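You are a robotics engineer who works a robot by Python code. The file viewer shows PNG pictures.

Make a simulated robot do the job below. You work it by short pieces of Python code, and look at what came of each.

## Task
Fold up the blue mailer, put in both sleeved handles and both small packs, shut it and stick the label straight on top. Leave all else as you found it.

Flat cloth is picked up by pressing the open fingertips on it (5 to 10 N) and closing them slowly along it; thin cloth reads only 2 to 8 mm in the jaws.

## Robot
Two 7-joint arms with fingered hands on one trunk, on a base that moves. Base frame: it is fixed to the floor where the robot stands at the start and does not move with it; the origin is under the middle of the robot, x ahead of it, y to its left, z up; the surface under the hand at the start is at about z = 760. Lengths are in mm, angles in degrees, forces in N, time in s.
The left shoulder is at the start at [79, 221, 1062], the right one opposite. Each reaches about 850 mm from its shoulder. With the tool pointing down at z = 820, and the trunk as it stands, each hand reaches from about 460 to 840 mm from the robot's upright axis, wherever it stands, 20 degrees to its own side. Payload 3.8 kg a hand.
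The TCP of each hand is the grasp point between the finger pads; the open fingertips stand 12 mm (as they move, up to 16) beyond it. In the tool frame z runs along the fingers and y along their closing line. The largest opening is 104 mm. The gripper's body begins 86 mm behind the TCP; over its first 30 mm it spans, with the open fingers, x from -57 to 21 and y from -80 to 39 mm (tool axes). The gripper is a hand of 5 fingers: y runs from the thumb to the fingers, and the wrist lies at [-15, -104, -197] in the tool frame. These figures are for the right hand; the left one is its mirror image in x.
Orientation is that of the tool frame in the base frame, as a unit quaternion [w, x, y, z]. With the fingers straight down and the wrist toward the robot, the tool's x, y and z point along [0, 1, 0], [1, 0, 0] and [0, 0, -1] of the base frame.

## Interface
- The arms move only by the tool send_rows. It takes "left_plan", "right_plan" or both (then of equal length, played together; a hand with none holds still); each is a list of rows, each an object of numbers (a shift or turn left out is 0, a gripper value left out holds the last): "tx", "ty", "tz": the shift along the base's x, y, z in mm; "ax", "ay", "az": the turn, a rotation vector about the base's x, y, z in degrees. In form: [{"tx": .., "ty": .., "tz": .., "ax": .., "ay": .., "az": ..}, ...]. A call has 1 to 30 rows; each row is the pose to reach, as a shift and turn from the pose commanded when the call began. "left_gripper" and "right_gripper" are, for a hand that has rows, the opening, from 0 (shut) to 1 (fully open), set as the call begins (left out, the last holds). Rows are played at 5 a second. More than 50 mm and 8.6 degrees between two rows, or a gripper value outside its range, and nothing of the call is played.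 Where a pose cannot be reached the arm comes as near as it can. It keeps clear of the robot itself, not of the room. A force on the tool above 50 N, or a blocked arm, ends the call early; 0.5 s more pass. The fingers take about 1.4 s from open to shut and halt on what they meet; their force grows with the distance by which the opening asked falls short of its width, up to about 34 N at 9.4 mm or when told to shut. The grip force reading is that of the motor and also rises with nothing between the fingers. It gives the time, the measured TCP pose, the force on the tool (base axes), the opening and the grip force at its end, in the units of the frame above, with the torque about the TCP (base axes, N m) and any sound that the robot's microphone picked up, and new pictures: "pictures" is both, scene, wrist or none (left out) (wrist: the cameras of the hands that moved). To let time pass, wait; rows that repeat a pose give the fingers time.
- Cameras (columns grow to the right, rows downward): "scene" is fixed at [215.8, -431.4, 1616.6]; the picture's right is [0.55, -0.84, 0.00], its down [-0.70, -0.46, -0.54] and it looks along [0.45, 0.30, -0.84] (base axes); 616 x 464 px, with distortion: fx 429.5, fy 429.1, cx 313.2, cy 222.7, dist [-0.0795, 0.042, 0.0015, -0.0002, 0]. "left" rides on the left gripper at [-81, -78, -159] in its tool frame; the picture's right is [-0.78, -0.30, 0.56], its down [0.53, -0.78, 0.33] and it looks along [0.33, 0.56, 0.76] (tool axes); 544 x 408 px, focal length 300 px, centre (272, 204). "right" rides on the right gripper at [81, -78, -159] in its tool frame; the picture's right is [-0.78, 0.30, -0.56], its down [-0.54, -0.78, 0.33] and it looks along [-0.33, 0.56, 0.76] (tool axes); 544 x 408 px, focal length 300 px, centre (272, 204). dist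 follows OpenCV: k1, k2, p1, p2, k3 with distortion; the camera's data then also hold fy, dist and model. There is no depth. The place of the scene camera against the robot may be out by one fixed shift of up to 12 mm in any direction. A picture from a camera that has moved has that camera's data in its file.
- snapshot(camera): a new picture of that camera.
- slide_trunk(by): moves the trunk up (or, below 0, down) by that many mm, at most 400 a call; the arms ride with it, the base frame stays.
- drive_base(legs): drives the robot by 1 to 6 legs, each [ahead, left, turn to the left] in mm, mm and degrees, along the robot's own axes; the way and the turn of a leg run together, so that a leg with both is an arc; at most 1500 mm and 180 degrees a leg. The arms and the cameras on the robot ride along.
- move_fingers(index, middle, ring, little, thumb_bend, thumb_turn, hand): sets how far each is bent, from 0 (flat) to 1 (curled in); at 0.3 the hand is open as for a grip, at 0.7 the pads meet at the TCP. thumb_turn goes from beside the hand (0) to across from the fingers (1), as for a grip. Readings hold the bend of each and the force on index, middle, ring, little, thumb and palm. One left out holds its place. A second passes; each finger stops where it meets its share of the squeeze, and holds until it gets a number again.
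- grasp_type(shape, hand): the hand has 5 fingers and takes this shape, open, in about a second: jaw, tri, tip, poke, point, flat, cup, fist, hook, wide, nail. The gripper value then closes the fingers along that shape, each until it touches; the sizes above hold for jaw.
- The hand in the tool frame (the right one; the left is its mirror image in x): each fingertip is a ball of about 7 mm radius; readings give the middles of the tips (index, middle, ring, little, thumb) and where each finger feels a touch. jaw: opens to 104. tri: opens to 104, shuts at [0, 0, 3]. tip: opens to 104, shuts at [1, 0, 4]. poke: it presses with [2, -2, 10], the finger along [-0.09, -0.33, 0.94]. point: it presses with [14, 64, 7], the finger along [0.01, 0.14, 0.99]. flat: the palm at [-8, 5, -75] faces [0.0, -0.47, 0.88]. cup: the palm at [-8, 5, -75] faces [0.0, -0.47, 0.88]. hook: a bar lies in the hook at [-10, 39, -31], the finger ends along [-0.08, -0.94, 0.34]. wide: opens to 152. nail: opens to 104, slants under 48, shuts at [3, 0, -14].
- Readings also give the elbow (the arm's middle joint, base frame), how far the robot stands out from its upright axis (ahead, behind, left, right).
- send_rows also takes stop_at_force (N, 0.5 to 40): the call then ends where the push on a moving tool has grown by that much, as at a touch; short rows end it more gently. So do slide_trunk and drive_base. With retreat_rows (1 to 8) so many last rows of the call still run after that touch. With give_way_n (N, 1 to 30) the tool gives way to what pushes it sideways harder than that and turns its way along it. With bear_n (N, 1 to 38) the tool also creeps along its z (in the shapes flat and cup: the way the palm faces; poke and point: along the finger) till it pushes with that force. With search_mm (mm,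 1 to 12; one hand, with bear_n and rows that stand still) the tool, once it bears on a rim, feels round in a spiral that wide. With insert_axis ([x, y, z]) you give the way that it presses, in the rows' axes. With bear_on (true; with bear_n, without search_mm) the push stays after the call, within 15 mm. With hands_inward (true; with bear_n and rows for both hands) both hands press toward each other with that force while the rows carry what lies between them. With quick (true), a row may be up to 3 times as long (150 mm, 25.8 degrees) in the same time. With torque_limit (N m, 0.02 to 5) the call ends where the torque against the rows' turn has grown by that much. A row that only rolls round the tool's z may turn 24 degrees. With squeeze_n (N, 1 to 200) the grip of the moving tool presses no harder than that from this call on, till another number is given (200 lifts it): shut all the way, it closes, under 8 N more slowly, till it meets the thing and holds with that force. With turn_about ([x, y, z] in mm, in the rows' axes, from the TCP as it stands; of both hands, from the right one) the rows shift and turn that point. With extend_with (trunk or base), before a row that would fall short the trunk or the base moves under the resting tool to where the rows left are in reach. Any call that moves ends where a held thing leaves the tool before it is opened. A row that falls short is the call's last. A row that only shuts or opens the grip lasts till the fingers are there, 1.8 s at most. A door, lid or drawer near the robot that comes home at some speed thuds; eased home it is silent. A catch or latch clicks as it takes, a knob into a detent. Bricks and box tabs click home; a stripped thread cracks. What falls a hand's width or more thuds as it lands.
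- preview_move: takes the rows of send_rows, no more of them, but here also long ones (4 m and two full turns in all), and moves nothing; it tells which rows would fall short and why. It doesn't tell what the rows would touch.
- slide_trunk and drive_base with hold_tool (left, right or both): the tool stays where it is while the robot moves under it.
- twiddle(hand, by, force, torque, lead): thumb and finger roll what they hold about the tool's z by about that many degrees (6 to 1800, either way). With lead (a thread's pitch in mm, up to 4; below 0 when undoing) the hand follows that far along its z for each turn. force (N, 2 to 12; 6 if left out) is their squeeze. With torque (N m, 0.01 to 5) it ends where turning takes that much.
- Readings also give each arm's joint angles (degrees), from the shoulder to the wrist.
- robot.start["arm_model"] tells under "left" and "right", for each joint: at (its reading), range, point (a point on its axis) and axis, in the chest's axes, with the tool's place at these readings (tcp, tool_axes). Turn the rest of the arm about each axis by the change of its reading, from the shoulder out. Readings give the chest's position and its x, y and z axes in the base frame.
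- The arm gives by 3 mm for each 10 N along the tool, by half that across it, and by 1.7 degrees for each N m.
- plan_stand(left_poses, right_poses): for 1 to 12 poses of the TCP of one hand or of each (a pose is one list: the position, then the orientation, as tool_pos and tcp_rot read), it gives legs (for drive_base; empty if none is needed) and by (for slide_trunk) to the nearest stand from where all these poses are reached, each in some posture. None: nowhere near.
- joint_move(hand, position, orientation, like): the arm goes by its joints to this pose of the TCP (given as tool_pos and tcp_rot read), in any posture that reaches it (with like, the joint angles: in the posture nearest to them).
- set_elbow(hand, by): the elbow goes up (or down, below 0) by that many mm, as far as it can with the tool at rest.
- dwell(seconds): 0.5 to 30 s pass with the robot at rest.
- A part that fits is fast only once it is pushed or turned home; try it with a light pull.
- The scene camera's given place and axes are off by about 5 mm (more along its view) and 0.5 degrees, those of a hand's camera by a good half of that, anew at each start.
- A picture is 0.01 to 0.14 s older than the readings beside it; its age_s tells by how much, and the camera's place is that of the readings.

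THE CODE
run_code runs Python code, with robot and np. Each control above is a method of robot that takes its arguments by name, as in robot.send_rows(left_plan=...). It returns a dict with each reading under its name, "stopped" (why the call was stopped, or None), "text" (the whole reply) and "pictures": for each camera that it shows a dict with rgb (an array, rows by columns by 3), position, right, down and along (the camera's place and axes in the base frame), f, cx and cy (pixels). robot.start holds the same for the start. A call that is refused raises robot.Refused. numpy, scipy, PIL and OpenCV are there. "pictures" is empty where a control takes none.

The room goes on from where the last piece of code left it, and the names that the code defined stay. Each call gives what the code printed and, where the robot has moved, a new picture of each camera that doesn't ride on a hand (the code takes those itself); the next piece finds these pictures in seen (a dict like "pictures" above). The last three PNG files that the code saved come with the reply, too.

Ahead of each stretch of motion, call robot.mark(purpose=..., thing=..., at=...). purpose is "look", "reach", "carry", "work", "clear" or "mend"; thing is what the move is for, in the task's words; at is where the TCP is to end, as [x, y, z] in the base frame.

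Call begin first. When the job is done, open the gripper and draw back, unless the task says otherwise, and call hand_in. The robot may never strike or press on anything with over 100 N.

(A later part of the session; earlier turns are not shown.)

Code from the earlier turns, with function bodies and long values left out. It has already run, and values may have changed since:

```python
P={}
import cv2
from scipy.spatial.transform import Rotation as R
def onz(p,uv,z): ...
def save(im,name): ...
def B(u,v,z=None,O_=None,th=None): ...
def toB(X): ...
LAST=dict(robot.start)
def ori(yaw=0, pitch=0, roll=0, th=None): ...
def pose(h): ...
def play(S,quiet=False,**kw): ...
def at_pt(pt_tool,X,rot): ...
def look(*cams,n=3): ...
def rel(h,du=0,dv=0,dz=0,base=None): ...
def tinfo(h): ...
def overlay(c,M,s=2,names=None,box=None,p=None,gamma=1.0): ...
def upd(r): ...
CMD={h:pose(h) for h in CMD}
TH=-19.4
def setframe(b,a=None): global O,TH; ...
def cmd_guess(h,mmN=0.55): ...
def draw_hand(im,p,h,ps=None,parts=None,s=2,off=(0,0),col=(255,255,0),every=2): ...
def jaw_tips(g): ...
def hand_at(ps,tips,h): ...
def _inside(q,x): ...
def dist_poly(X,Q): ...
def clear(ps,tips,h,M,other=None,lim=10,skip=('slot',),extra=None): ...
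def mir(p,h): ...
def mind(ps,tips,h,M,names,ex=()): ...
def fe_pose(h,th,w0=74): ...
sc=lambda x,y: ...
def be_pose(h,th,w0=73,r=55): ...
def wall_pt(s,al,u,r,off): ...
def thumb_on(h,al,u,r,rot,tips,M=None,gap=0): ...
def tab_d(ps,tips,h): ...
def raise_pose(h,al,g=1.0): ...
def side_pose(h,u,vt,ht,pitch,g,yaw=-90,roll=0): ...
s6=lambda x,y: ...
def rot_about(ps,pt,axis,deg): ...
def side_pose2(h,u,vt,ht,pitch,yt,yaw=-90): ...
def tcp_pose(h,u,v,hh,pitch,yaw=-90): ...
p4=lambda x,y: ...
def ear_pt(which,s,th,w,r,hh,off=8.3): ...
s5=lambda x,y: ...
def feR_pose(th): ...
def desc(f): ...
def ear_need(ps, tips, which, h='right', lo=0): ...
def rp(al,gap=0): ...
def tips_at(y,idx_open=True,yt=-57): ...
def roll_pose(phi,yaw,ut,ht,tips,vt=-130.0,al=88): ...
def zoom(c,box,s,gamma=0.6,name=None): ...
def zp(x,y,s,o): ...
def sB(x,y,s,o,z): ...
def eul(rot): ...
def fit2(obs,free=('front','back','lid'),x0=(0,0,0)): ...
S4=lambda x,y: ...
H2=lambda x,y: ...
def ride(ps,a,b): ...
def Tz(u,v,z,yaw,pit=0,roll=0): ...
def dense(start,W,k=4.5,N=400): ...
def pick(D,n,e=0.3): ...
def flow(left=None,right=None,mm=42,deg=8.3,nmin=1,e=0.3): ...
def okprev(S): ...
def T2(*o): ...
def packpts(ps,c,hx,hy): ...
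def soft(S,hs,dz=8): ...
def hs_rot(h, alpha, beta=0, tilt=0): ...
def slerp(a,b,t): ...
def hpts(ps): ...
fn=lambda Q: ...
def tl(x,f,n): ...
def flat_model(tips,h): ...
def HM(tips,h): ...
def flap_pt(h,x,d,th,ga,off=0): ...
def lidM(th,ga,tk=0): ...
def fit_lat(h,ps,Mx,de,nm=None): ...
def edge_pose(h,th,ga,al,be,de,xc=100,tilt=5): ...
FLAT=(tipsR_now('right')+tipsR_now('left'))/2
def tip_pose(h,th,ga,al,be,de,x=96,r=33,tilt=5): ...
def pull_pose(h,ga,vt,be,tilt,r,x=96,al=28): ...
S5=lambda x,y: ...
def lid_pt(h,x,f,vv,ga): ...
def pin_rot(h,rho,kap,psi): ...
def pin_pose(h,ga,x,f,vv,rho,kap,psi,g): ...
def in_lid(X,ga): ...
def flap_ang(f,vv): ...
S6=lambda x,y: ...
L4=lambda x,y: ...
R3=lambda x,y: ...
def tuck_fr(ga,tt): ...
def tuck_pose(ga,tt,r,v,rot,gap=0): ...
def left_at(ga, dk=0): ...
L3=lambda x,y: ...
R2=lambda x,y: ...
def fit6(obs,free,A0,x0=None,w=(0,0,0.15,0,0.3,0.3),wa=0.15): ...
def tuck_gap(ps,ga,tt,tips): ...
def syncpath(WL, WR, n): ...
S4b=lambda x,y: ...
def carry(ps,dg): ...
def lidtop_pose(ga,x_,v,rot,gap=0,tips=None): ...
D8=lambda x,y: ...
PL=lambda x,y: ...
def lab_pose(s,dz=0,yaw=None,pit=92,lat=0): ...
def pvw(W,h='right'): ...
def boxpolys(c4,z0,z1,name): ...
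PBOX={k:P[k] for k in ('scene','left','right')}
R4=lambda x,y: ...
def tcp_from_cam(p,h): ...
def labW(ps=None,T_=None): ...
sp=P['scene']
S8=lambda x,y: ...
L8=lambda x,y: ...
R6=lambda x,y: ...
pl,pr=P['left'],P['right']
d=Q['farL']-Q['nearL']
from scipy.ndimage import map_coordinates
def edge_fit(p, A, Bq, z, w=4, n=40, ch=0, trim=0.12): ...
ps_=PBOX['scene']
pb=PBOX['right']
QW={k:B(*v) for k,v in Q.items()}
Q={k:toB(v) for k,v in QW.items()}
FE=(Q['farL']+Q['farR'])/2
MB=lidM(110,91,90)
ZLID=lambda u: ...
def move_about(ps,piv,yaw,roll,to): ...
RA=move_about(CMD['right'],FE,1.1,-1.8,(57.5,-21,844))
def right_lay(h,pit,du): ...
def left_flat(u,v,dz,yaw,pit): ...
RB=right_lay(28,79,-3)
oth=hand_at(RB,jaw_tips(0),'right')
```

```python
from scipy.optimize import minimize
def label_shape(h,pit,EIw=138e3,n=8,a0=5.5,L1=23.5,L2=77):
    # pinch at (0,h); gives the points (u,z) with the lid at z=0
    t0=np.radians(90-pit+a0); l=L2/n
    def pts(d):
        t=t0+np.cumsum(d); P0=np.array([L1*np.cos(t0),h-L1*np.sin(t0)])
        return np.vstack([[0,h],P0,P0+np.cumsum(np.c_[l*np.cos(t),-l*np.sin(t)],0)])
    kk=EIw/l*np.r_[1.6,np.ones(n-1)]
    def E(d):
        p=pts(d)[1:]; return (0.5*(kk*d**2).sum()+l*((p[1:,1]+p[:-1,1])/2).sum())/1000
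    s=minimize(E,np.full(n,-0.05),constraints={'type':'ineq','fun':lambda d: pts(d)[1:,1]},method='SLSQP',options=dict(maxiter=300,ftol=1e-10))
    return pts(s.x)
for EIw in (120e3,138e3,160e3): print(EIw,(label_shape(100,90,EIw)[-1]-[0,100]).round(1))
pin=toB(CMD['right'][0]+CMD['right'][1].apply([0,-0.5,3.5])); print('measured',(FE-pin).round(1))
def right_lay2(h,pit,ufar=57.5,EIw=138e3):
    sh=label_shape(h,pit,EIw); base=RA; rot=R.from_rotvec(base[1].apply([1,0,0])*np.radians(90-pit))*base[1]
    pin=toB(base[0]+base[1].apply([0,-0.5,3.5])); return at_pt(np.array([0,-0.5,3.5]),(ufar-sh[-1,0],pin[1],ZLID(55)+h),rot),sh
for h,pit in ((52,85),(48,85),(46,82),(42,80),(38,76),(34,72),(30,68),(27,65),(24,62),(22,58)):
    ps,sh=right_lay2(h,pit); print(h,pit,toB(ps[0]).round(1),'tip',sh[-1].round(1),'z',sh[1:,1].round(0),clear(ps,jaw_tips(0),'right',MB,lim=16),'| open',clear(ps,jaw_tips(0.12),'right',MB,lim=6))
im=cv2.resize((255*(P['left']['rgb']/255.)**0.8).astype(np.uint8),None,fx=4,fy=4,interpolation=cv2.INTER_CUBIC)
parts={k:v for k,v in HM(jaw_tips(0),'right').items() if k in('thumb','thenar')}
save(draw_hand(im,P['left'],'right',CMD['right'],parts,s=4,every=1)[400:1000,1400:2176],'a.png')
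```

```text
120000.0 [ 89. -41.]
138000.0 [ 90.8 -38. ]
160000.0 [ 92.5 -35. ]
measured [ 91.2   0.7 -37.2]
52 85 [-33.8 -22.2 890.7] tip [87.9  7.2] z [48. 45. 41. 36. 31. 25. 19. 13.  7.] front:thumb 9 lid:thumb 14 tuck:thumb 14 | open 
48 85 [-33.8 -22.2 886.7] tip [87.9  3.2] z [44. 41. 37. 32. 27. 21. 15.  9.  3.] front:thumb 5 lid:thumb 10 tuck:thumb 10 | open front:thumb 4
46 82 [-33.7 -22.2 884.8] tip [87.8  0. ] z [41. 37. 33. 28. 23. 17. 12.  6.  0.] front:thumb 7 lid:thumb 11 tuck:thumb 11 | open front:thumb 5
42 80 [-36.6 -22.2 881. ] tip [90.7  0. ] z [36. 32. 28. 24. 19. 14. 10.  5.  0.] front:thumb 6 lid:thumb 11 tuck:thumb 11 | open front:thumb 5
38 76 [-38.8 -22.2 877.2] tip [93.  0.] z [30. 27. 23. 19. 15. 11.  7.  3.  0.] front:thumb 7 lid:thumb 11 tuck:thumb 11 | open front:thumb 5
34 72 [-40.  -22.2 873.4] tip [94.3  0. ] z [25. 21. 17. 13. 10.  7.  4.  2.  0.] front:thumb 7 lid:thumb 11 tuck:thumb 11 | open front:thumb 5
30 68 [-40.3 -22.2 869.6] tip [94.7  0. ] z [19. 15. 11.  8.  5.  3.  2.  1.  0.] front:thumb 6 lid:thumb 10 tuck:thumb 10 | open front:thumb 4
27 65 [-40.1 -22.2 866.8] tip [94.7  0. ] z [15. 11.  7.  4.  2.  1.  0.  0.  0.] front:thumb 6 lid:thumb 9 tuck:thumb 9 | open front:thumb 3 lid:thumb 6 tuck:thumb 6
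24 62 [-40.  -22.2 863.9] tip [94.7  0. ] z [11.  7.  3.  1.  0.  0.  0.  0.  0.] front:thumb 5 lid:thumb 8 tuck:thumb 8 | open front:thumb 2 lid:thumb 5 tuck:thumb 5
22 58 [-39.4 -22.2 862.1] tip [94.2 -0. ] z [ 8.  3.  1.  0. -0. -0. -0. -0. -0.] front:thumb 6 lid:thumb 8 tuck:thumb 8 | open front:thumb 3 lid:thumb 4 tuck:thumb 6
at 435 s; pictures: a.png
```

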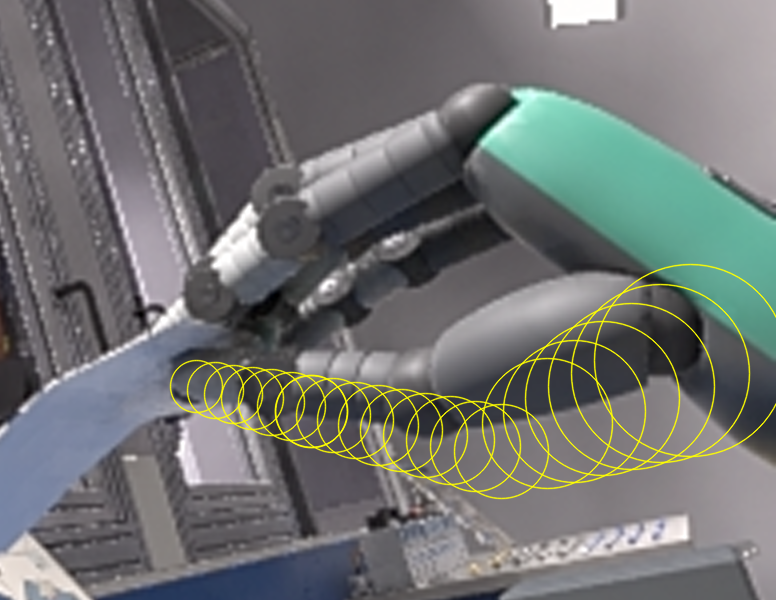

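```python
RH,_=right_lay2(51,85)
LH=left_flat(42,42,30,-64,14)
Lmid=(B(-38,160,905),slerp(CMD['left'][1],LH[1],0.45))
S=flow(left=[LH],right=[RH],mm=26,deg=7.5,e=0.6)
for l,r_ in zip(S['left'],S['right']):
    print(toB(l[0]).round(0),toB(l[0]+l[1].apply(mir(FLAT[1],'left'))).round(0),clear(l,FLAT,'left',MB,hand_at(r_,jaw_tips(0),'right'),lim=30),'|',toB(r_[0]).round(0))
if okprev(S):
    robot.mark(purpose='carry',thing='label',at=right_lay2(27,68)[0][0].round(0).tolist())
    r=upd(robot.grasp_type(shape='flat',hand='left'))
    r=play(S); tinfo('right'); print(r['left_fingertips'])
look('scene','right','left',n=6); sp=P['scene']
TGT={'t':np.array([[57.5,17,838.5],[57.5,-59,838.5],[-57.5,-59,836],[-57.5,17,836]]),'lid':MB['lid']}
save(overlay('scene',TGT,8,box=(210,130,345,265),gamma=1.3),'a.png')
save(overlay('left',TGT,2,gamma=0.9),'b.png')
save(overlay('right',TGT,2,gamma=0.7),'c.png')
```

```text
[-31. 175. 889.] [ 12. 171. 989.]  | [-53. -20. 942.]
[-29. 171. 885.] [ 14. 160. 983.]  | [-52. -20. 938.]
[-27. 167. 879.] [ 17. 146. 975.]  | [-50. -21. 933.]
[-25. 161. 872.] [ 21. 129. 965.]  | [-48. -21. 927.]
[-23. 155. 865.] [ 25. 112. 952.]  | [-45. -21. 921.]
[-20. 148. 857.] [ 29.  95. 938.]  | [-43. -21. 914.]
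[-17. 142. 850.] [ 32.  79. 922.]  | [-40. -22. 907.]
[-15. 137. 843.] [ 36.  65. 907.]  | [-38. -22. 901.]
[-13. 132. 837.] [ 39.  55. 893.]  | [-36. -22. 896.]
[-12. 128. 833.] [ 41.  47. 883.]  | [-35. -22. 892.]
[-11. 125. 829.] [ 42.  42. 875.] lid:middle 29 | [-34. -22. 890.]
11 rows: every row is in reach
t 438.2 stopped None {}
  left box [-10.9 128.  828.7] F(box) [-0.4 -0.5  0. ] T [-0.01, -0.01, 0.01] w 95.9 ff [0.0, 0.0, 0.1, 0.0, 0.1, 0.0] elb [-381.2  286.2  905. ]
  right box [-32.6 -21.2 887.6] F(box) [ 0.4 -0.   0.8] T [0.01, 0.01, 0.0] w 0.0 ff [4.8, 2.8, 0.1, 0.0, 7.7, 0.0] elb [-467.9 -278.   787.1]
  >> left joints allow a turn about the tool's z of: [40.0, -190.0]
  >> right joints allow a turn about the tool's z of: [50.0, -40.0]
    right index tip [-28.  -15.5 892.4] tool [5.6 5.3 4.1] touch (array([-29.4, -15.3, 887. ]), 'rel', array([-1.4,  0.1, -5.4]))
    right middle tip [-28.6 -33.  891.5] tool [-11.9   3.9   3.8] touch (array([-29.5, -30. , 887.9]), 'rel', array([-0.9,  3. , -3.6]))
    right thumb tip [-31.6 -21.6 881.4] tool [-0.2 -6.1  1.5] touch (array([-29.4, -21.5, 886.1]), 'rel', array([2.2, 0.1, 4.7]))
[[-11.5, 96.7, -25.1], [11.0, 105.4, -19.7], [32.4, 98.3, -23.7], [54.8, 74.6, -36.4], [-41.0, 56.5, -46.3]]
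at 438 s; pictures: scene, a.png, b.png, c.png
```

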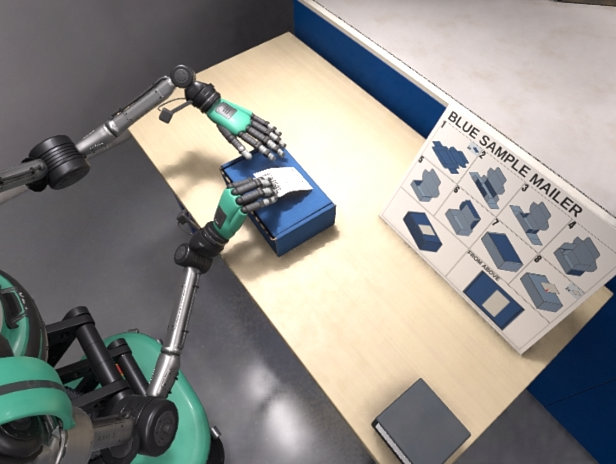

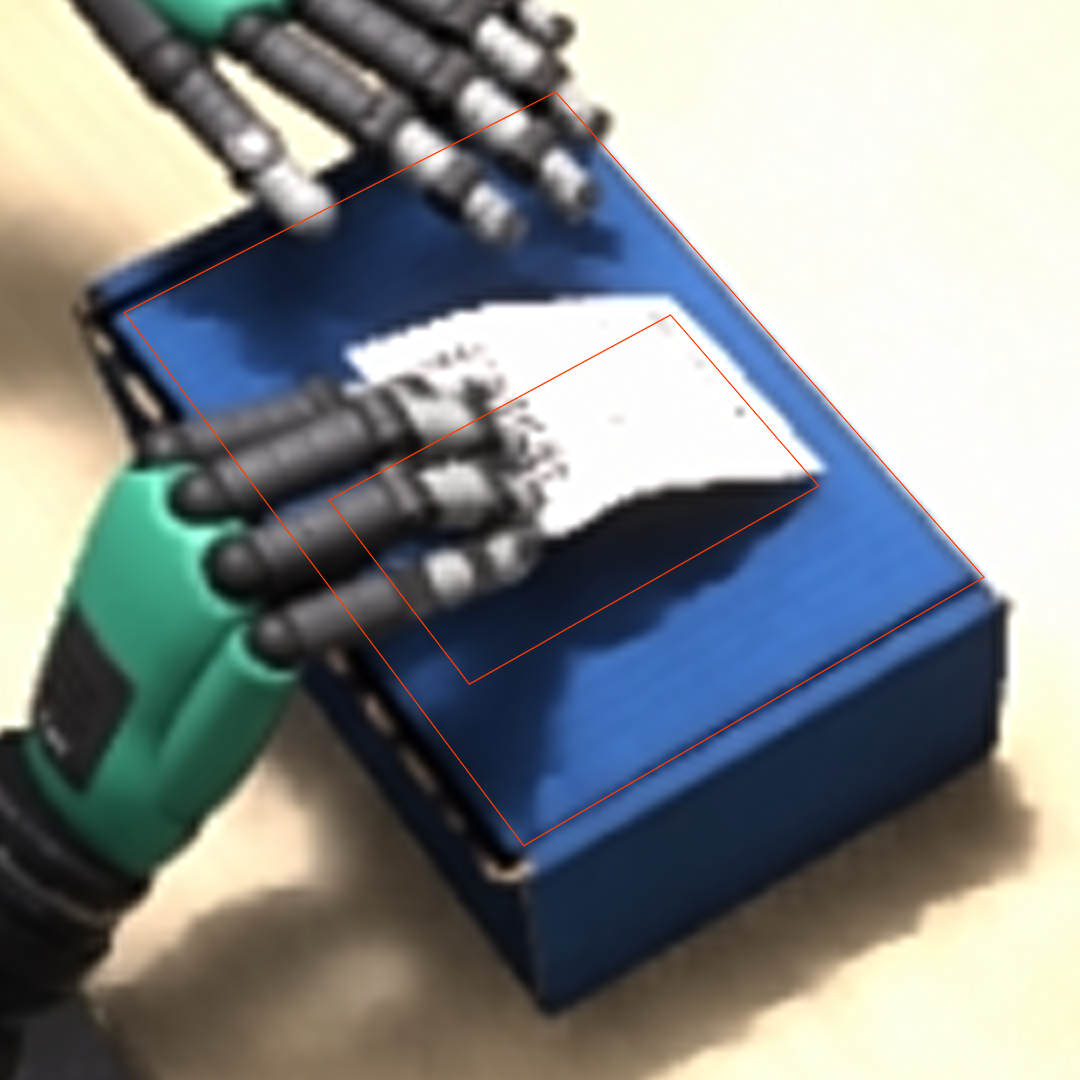

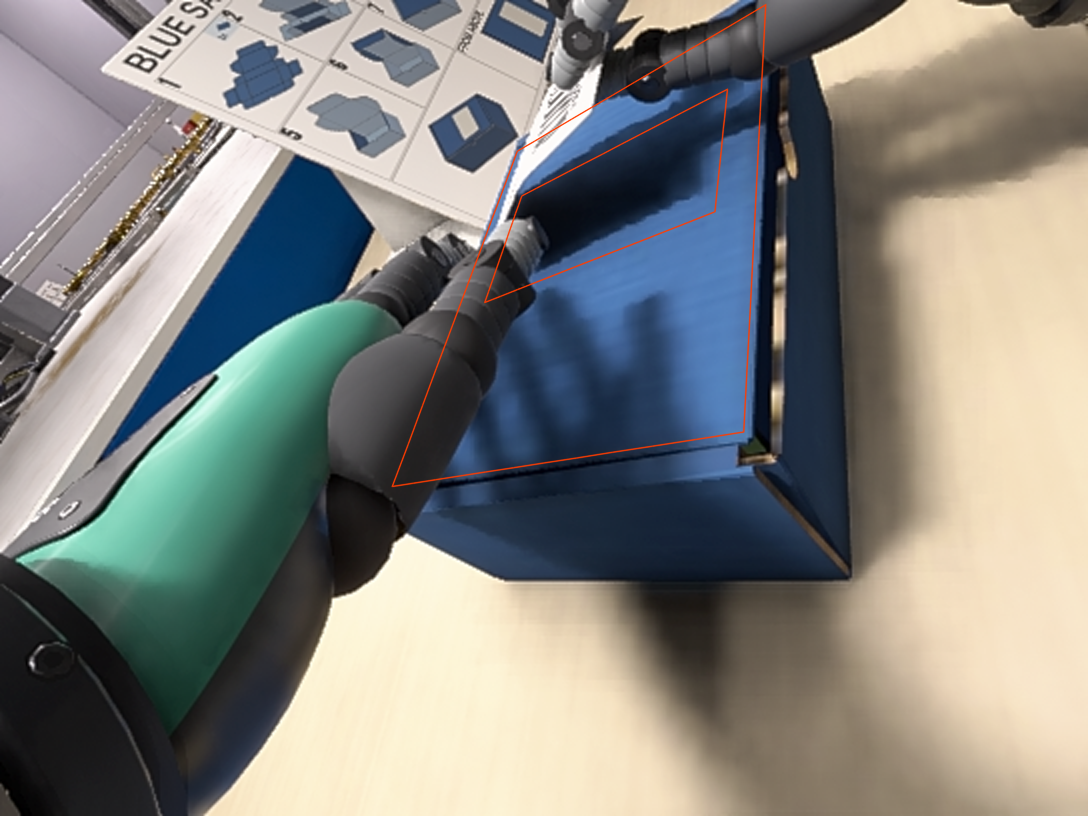

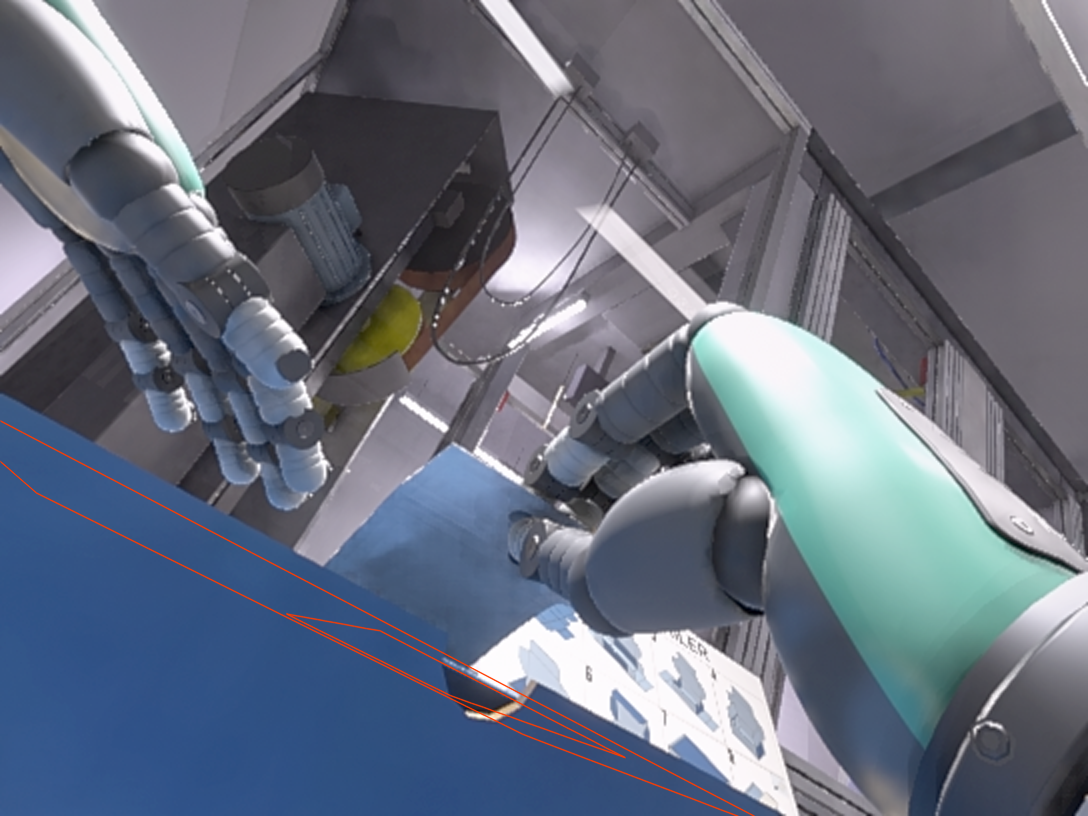

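```python
for z in (841,844,847):
    print(z,'far edge',edge_fit(sp,S8(672,295),S8(828,468),z,w=1.6,n=30),toB(onz(sp,S8(672,296),z)),toB(onz(sp,S8(826,469),z)))
print('back edge',edge_fit(sp,S8(640,190),S8(990,590),838.5,w=1.8))
print('nearL',T2((sp,S8(343,350)),(P['right'],H2(454,442))))
```

```text
841 far edge (array([ 61.5, -18.8]), np.float64(0.5), np.float64(0.36)) [ 60.7  20.5 841. ] [ 61.6 -57.1 841. ]
844 far edge (array([ 60.2, -20.8]), np.float64(0.5), np.float64(0.36)) [ 59.4  18.3 844. ] [ 60.3 -59.  844. ]
847 far edge (array([ 58.9, -22.8]), np.float64(0.5), np.float64(0.36)) [ 58.1  16.2 847. ] [ 59.  -60.9 847. ]
back edge (array([ 76.5, -29.5]), np.float64(-0.0), np.float64(0.2))
nearL (array([-43.9,  18.9, 890.1]), np.float64(0.4))
at 438 s; pictures: none, as the robot has not moved
```

```python
Sr=[right_lay2(h,pit,55.5)[0] for h,pit in ((47,84),(42.5,81),(38,77),(33,72.5),(29,69),(27.5,68))]
Sl=[left_flat(42+3*t,42-47*t,z_,-64,14) for t,z_ in ((0.12,29),(0.35,27),(0.6,23),(0.82,17),(0.96,10),(1,6))]
for l,r_ in zip(Sl,Sr): print(clear(l,FLAT,'left',MB,hand_at(r_,jaw_tips(0),'right'),lim=20),'|',toB(r_[0]).round(0),clear(r_,jaw_tips(0),'right',MB,lim=8))
S=dict(left=Sl,right=Sr)
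if okprev(S):
    r=play(S)
    if not r['stopped']:
        tgt=left_flat(45,-5,0,-64,14)
        robot.mark(purpose='work',thing='label',at=tgt[0].round(0).tolist())
        r=play(dict(left=[left_flat(45,-5,2,-64,14)]*3),bear_n=5,insert_axis=[0,0,-1]); tinfo('left')
look('scene','right','left',n=6); sp=P['scene']
save(overlay('scene',TGT,8,box=(210,130,345,265),gamma=1.3),'a.png')
save(overlay('left',TGT,2,gamma=0.9),'b.png')
save(overlay('right',TGT,2,gamma=0.7),'c.png')
```

```text
| [-35. -22. 886.] front:thumb 6
 | [-38. -22. 881.] front:thumb 6
 | [-41. -22. 877.] front:thumb 7
lid:middle 16 | [-42. -22. 872.] front:thumb 6
back:ring 16 lid:middle 9 other-10:thumb 16 | [-43. -22. 869.] front:thumb 5
back:ring 13 lid:middle 5 other-10:thumb 15 | [-43. -22. 867.] front:thumb 4 lid:thumb 8 tuck:thumb 8
6 rows: every row is in reach
t 439.9 stopped None {}
  left box [ -7.   81.  806.3] F(box) [-0.1  0.6  0.8] T [0.01, -0.01, -0.01] w 95.9 ff [0.0, 0.0, 0.0, 0.0, 0.0, 0.1] elb [-377.6  259.2  898.3]
  right box [-42.2 -22.7 865.7] F(box) [ 0.  -0.3 -0.5] T [0.02, 0.02, 0.05] w 0.0 ff [5.3, 3.2, 0.0, 0.0, 7.9, 0.0] elb [-477.9 -279.8  782.8]
  >> left joints allow a turn about the tool's z of: [40.0, -180.0]
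  >> right joints allow a turn about the tool's z of: [40.0, -60.0]
t 441.0 stopped None {}
  left box [ -7.1  79.8 797.7] F(box) [1.1 0.9 2.9] T [-0.25, -0.06, -0.01] w 95.9 ff [0.1, 2.0, 0.5, 0.0, 0.0, 0.0] elb [-379.2  263.3  891.7]
  right box [-42.2 -22.6 865.3] F(box) [ 0.6  0.  -0.9] T [-0.01, -0.01, -0.01] w 0.0 ff [5.3, 3.0, 0.1, 0.0, 7.8, 0.0] elb [-479.4 -276.8  781.8]
  >> left joints allow a turn about the tool's z of: [40.0, -180.0]
    left index tip [ 20.9  -3.5 846.5] tool [-11.5  96.7 -25.1] touch None
    left middle tip [ 45.8  -3.9 844.9] tool [ 10.6 107.3 -20.5] touch (array([ 46.6,  -4.8, 840.9]), 'rel', array([ 0.8, -0.9, -3.9]))
    left ring tip [ 60.7  15.3 846. ] tool [ 32.5  97.3 -24.1] touch (array([ 61.1,  15.1, 840.8]), 'rel', array([ 0.4, -0.2, -5.2]))
    left thumb tip [-25.2  23.1 856.6] tool [-41.   56.5 -46.3] touch None
at 441 s; pictures: scene, a.png, b.png, c.png
```

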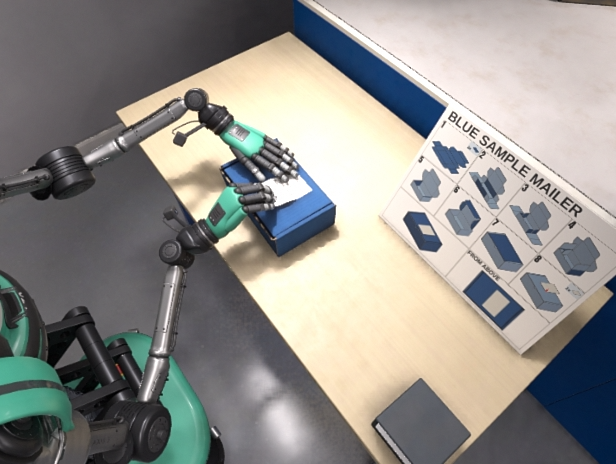

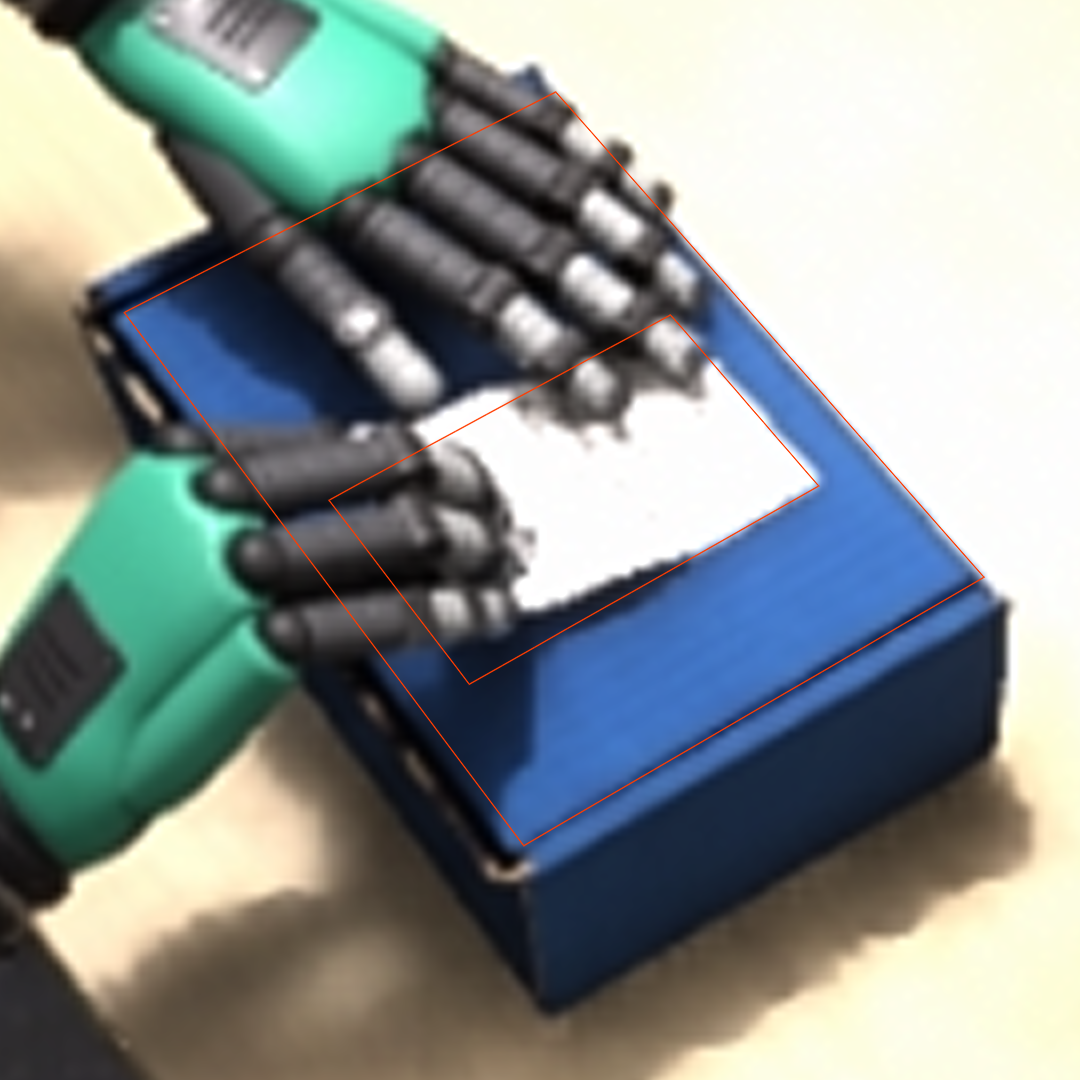

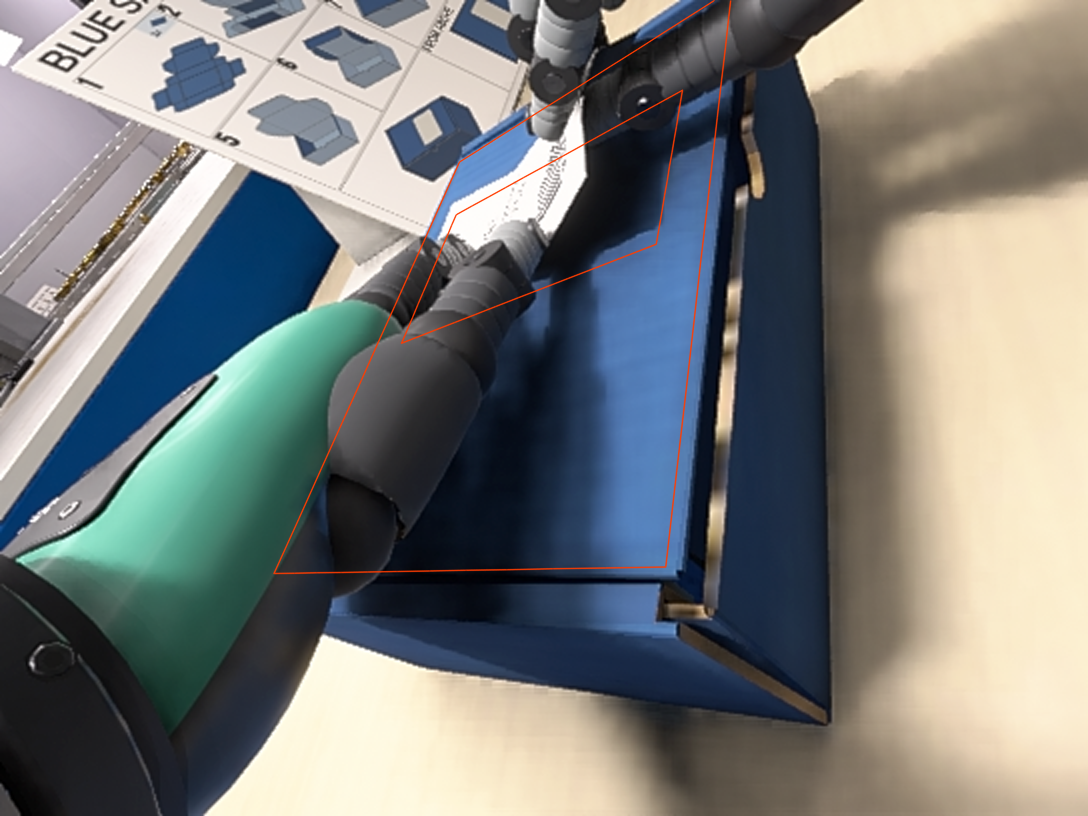

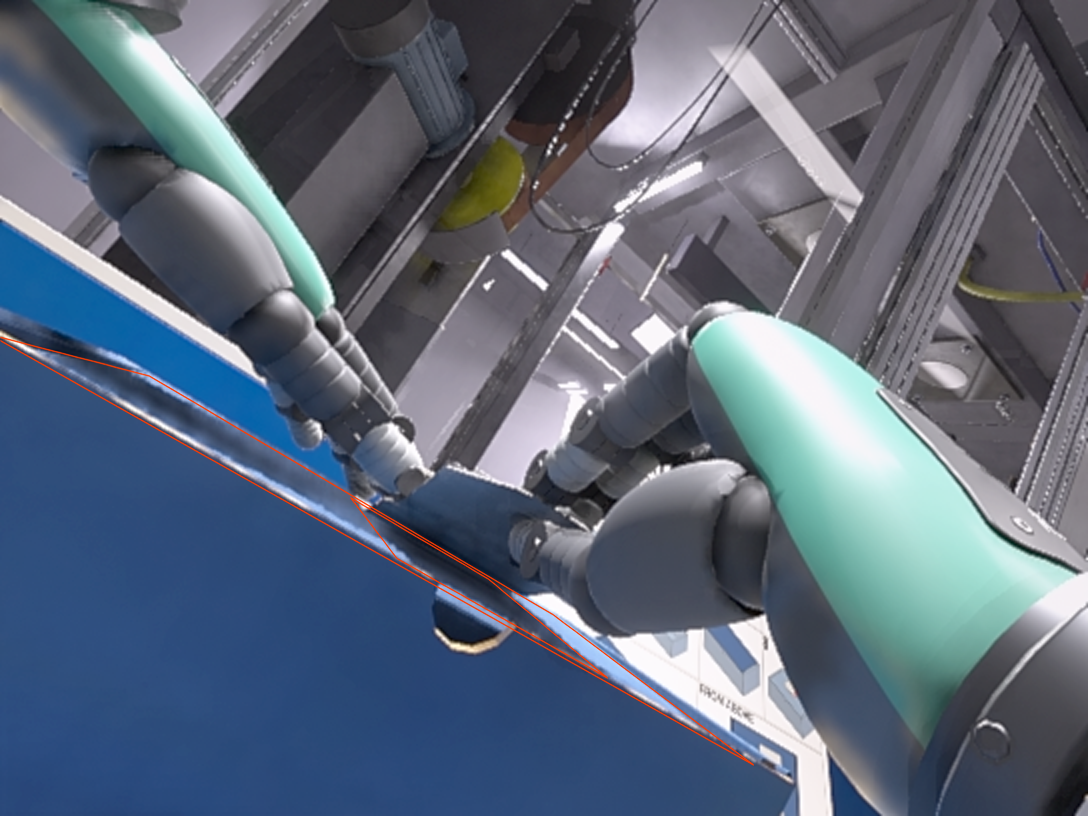

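```python
cmd_guess('left')
R0_=CMD['right']
first=[rel('right',-1,0,2),rel('right',-8,0,3),rel('right',-22,0,4)]
rest=[(B(-85,-30,873),R0_[1]),(B(-112,-55,880),R0_[1]),(B(-130,-92,888),R0_[1]),(B(-138,-125,893),R0_[1]),(B(-140,-142,895),R0_[1])]
S=dict(right=first+rest)
oth=hand_at(pose('left'),FLAT,'left')
for ps in S['right']: print(toB(ps[0]).round(0),clear(ps,jaw_tips(0.14),'right',MB,oth,lim=12))
if okprev(S):
    robot.mark(purpose='clear',thing='label',at=rest[-1][0].round(0).tolist())
    r=play(S,right_gripper=0.14,squeeze_n=200)
look('scene','right','left',n=6); sp=P['scene']
save(overlay('scene',TGT,8,box=(210,130,345,265),gamma=1.3),'a.png')
zoom('left',(150,0,450,300),3,0.9,'b.png')
```

```text
[-44. -22. 869.] front:thumb 3 lid:thumb 6 tuck:thumb 6
[-51. -22. 870.] front:thumb 5 lid:thumb 8 tuck:thumb 8
[-65. -22. 871.] front:thumb 8 lid:thumb 11 tuck:thumb 11
[-85. -30. 873.] 
[-112.  -55.  880.] 
[-130.  -92.  888.] 
[-138. -125.  893.] 
[-140. -142.  895.] 
8 rows: every row is in reach
t 443.1 stopped None {}
  left box [ -7.4  79.2 798.1] F(box) [-0.7 -0.4  2.8] T [-0.31, -0.09, -0.07] w 0.0 ff [0.0, 3.4, 0.0, 0.1, 0.1, 0.0] elb [-379.2  263.3  891.7]
  right box [-139.2 -140.9  893.7] F(box) [-1.1 -0.   0.2] T [0.02, 0.01, -0.01] w 16.6 ff [0.1, 0.1, 0.1, 0.0, 1.0, 0.0] elb [-546.9 -417.4  804. ]
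  >> right joints allow a turn about the tool's z of: [70.0, -70.0]
at 443 s; pictures: scene, a.png, b.png
```

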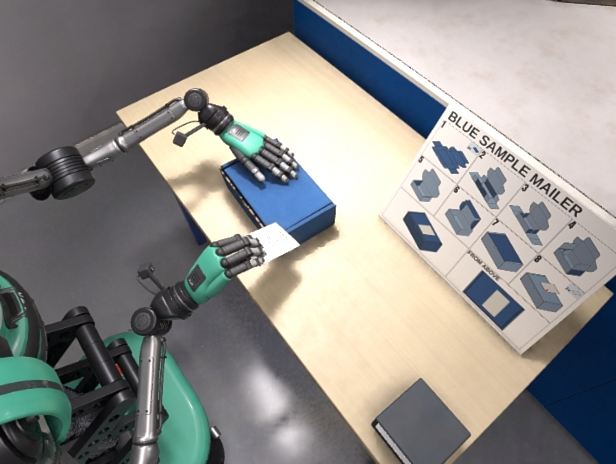

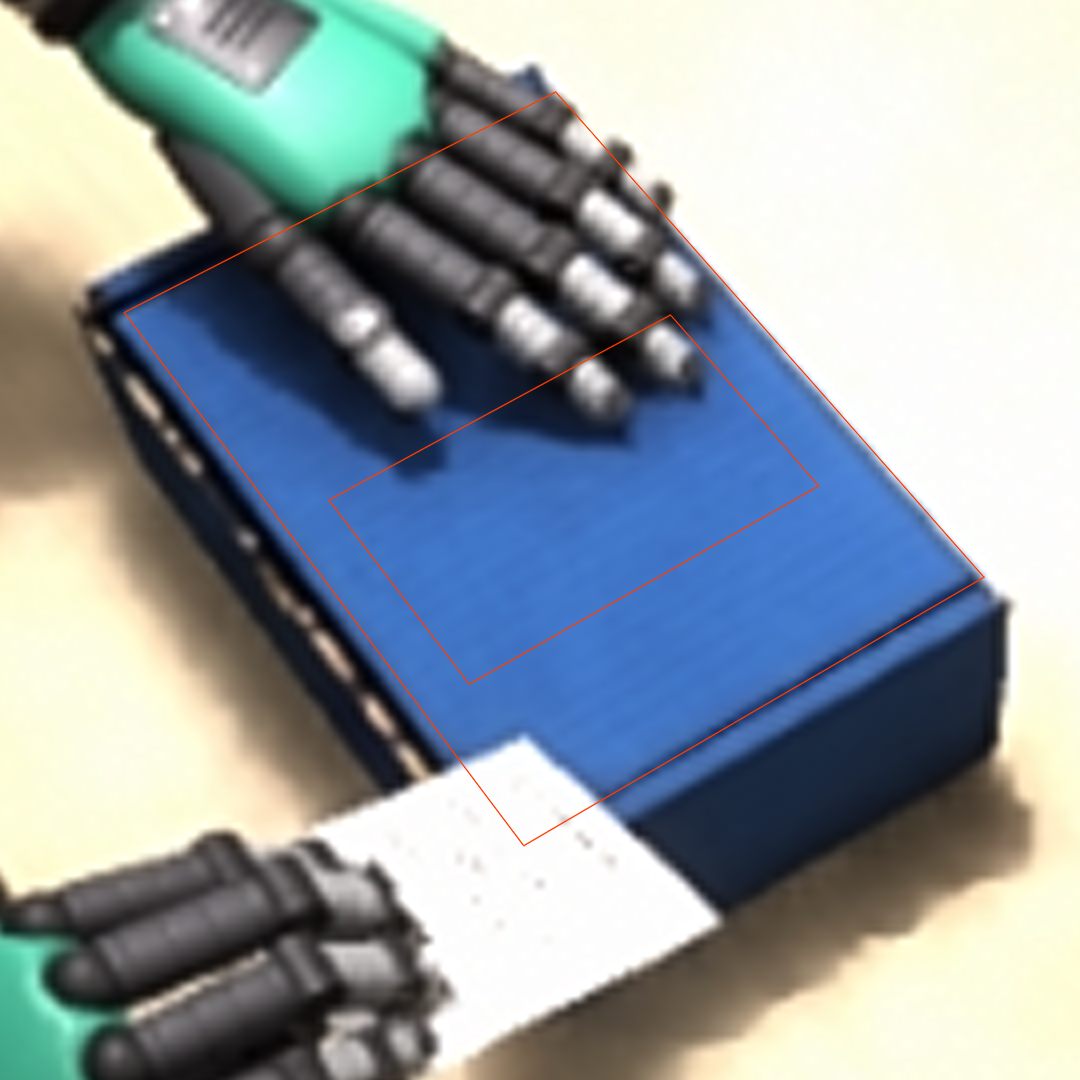

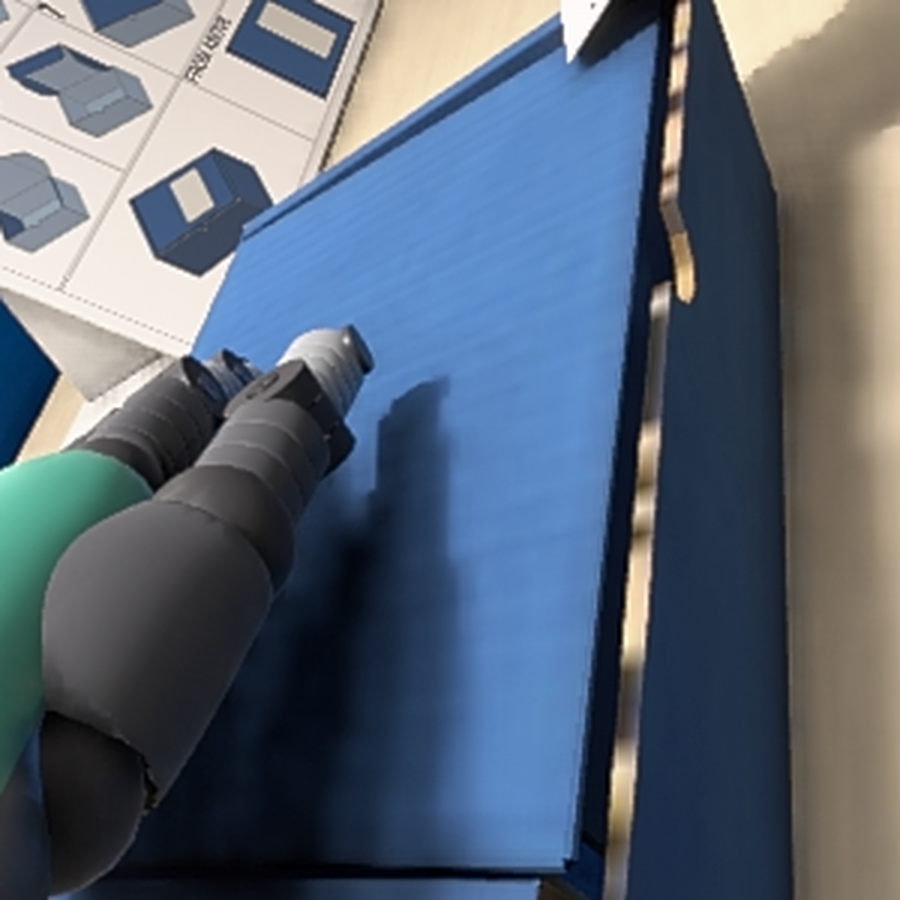

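```python
zoom('right',(100,150,400,408),4,0.7,'c.png')
zoom('scene',(200,190,320,300),8,1.3,'a.png')
print({k:LAST[k] for k in LAST if k.startswith('right_') and 'joint' not in k}); print(r['text'])
```

```text
{'right_tool_pos': [485.8, -116.9, 893.7], 'right_tcp_rot': [0.472, 0.685, 0.466, 0.301], 'right_force': [-1.0, 0.4, 0.2], 'right_ft_torque': [0.02, 0.01, -0.01], 'right_width': 16.6, 'right_grip_force': 0.1, 'right_shape': 'jaw', 'right_bend': [0.64, 0.64, 0.64, 0.64, 0.62, 1.0], 'right_finger forces': [0.1, 0.1, 0.1, 0.0, 1.0, 0.0], 'right_fingertips': [[6.2, 14.9, 4.2], [-11.4, 13.7, 2.7], [-26.7, 15.2, 1.1], [-42.9, 16.8, -11.2], [-0.2, -18.2, 2.4]], 'right_elbow': [4.2, -220.3, 804.0], 'right_touch': [None, None, None, None, [0.6, -11.9, 3.4]], 'right_still pressing with': 26}
time_s: 443.1
left_tool_pos: [690.5, 37.7, 798.1]
left_tcp_rot: [0.129, 0.991, 0.036, 0.008]
left_force: [-0.8, -0.1, 2.8]
left_ft_torque: [-0.31, -0.09, -0.07]
left_width: 0.0
left_grip_force: 0.1
left_shape: flat
left_bend: [0.0, 0.0, 0.01, 0.0, 0.7, 0.0]
left_finger forces: [0.0, 3.4, 0.0, 0.1, 0.1, 0.0]
left_fingertips: [[-12.3, 96.1, -24.0], [10.8, 106.2, -18.5], [33.5, 97.2, -24.8], [54.8, 74.6, -36.4], [-40.9, 55.1, -47.9]]
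left_touch: [-, [10.8, 105.5, -14.0], -, -, -]
left_joint angles: [61.2, 19.7, -24.5, 67.7, 73.4, -74.3, -53.6]
left_elbow: [414.9, 347.8, 891.7]
right_tool_pos: [485.8, -116.9, 893.7]
right_tcp_rot: [0.472, 0.685, 0.466, 0.301]
right_force: [-1.0, 0.4, 0.2]
right_ft_torque: [0.02, 0.01, -0.01]
right_width: 16.6
right_grip_force: 0.1
right_shape: jaw
right_bend: [0.64, 0.64, 0.64, 0.64, 0.62, 1.0]
right_finger forces: [0.1, 0.1, 0.1, 0.0, 1.0, 0.0]
right_fingertips: [[6.2, 14.9, 4.2], [-11.4, 13.7, 2.7], [-26.7, 15.2, 1.1], [-42.9, 16.8, -11.2], [-0.2, -18.2, 2.4]]
right_touch: [-, -, -, -, [0.6, -11.9, 3.4]]
right_joint angles: [11.1, 31.3, -40.6, 131.9, 105.3, 54.6, -101.8]
right_elbow: [4.2, -220.3, 804.0]
right joints allow a turn about the tool's z of: [70.0, -70.0]
trunk travel left (down, up): [-150.0, 307.0]
robot x, y, heading: [27.3, 145.3, -18.0]
stands out: [746.0, 341.0, 379.0, 422.0]
chest position: [68.7, 135.2, 1071.4]
chest axes: [[0.923, -0.2985, -0.2426], [0.3077, 0.9515, 0.0], [0.2309, -0.0747, 0.9701]]
at 443 s; pictures: c.png, a.png
```

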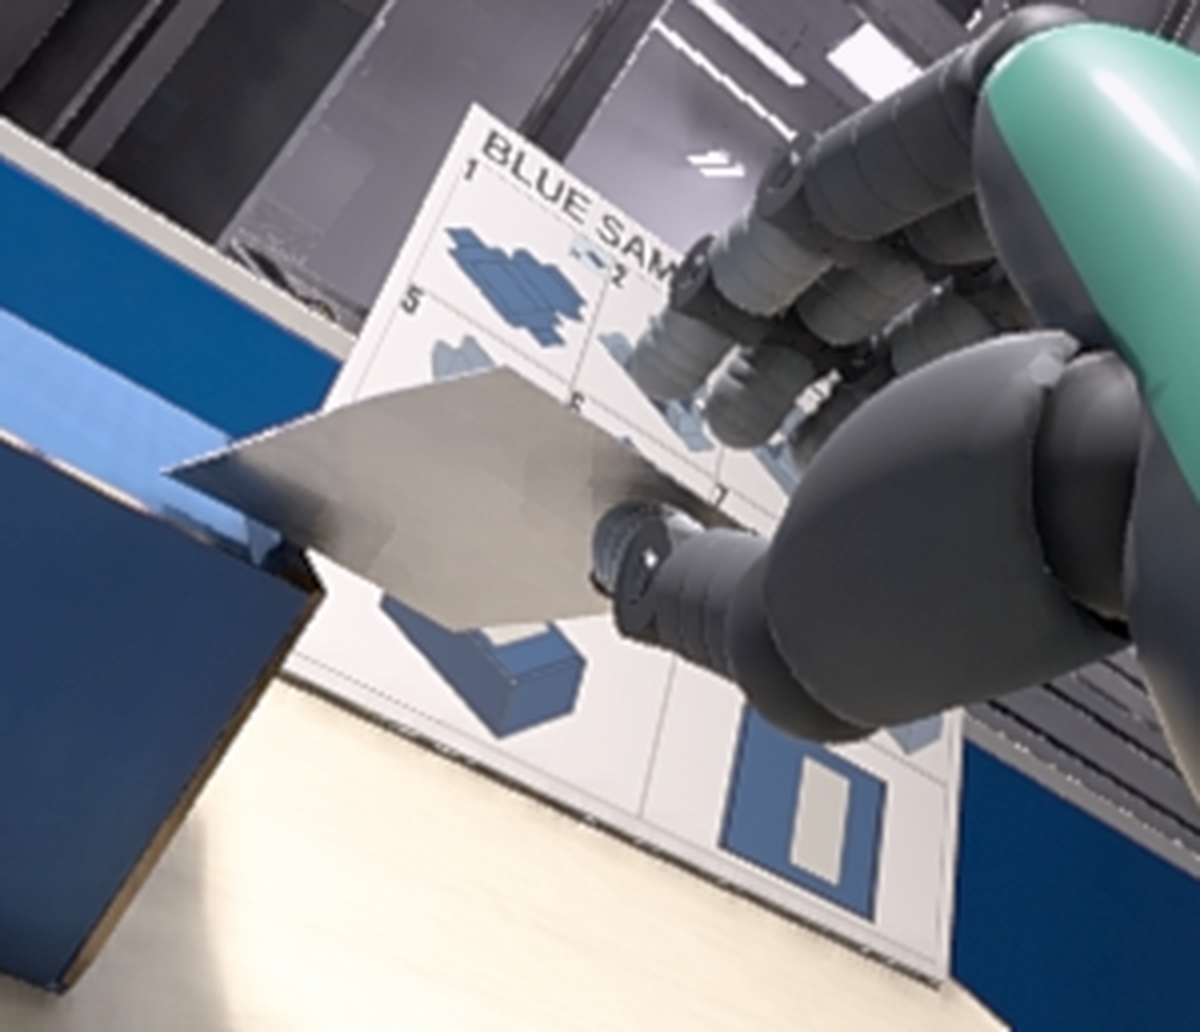

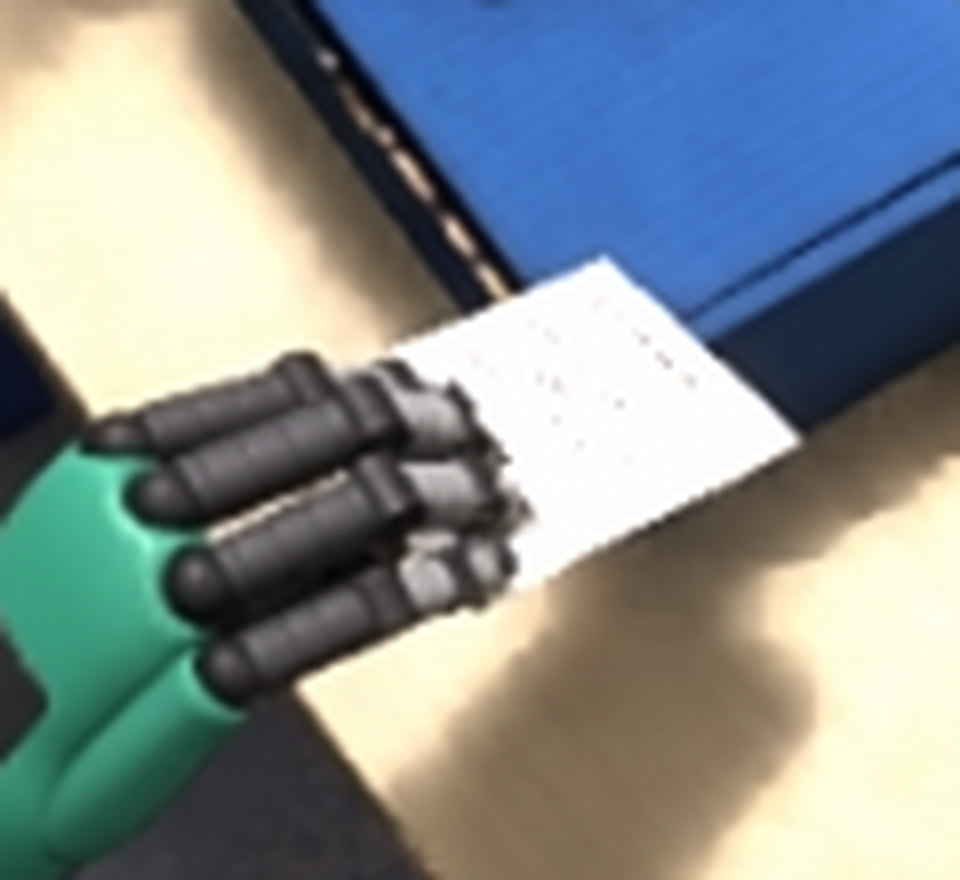

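```python
RH2,_=right_lay2(66,85)
robot.mark(purpose='mend',thing='label',at=RH2[0].round(0).tolist())
r=play(dict(right=[CMD['right']]),right_gripper=0,squeeze_n=7); tinfo('right')
ok=r['right_finger forces'][0]>1 and r['right_finger forces'][4]>2
print(ok, r['left_fingertips'])
if ok:
    Rm=(B(-122,-125,912),slerp(CMD['right'][1],RH2[1],0.45)); Rm2=(B(-70,-60,915),slerp(CMD['right'][1],RH2[1],0.9))
    Lm=left_flat(44,2,14,-64,14)
    S=flow(left=[Lm,LH],right=[Rm,Rm2,RH2],mm=26,e=0.6)
    for l,r_ in zip(S['left'],S['right']): print(toB(l[0]+l[1].apply(mir(FLAT[1],'left'))).round(0),clear(l,FLAT,'left',{},hand_at(r_,jaw_tips(0),'right'),lim=20),'|',toB(r_[0]).round(0))
    if okprev(S): r=play(S); tinfo('right')
look('scene','right','left',n=6); sp=P['scene']
save(overlay('scene',TGT,8,box=(210,130,345,265),gamma=1.3),'a.png')
zoom('left',(150,0,450,300),3,0.9,'b.png')
zoom('right',(130,200,330,360),6,0.8,'c.png')
```

```text
t 444.9 stopped None {}
  left box [ -8.4  79.3 797.2] F(box) [-1.3 -0.4  2.9] T [-0.31, -0.07, -0.05] w 0.0 ff [0.1, 3.1, 0.3, 0.0, 0.0, 0.0] elb [-379.2  263.3  891.7]
  right box [-139.1 -140.7  893.7] F(box) [-0.6 -0.8 -0.3] T [0.0, -0.02, 0.0] w 3.7 ff [2.1, 0.8, 0.1, 0.0, 2.0, 0.0] elb [-547.  -413.3  799.9]
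  >> right joints allow a turn about the tool's z of: [70.0, -70.0]
    right index tip [-135.7 -134.4  895.1] tool [6.3 2.7 2.5] touch (array([-139. , -135.4,  890.5]), 'rel', array([-3.4, -1. , -4.6]))
    right middle tip [-135.3 -151.3  897. ] tool [-10.6   4.2   2.5] touch (array([-137.1, -149.7,  891.6]), 'rel', array([-1.8,  1.6, -5.4]))
    right thumb tip [-142.3 -140.1  885. ] tool [ 0.8 -9.3  0.2] touch (array([-137.9, -138.3,  890. ]), 'rel', array([4.4, 1.9, 5. ]))
False [[-12.3, 96.1, -24.0], [11.0, 106.1, -19.1], [32.4, 98.1, -24.2], [54.8, 74.6, -36.4], [-40.9, 55.1, -47.9]]
at 445 s; pictures: scene, a.png, b.png, c.png
```

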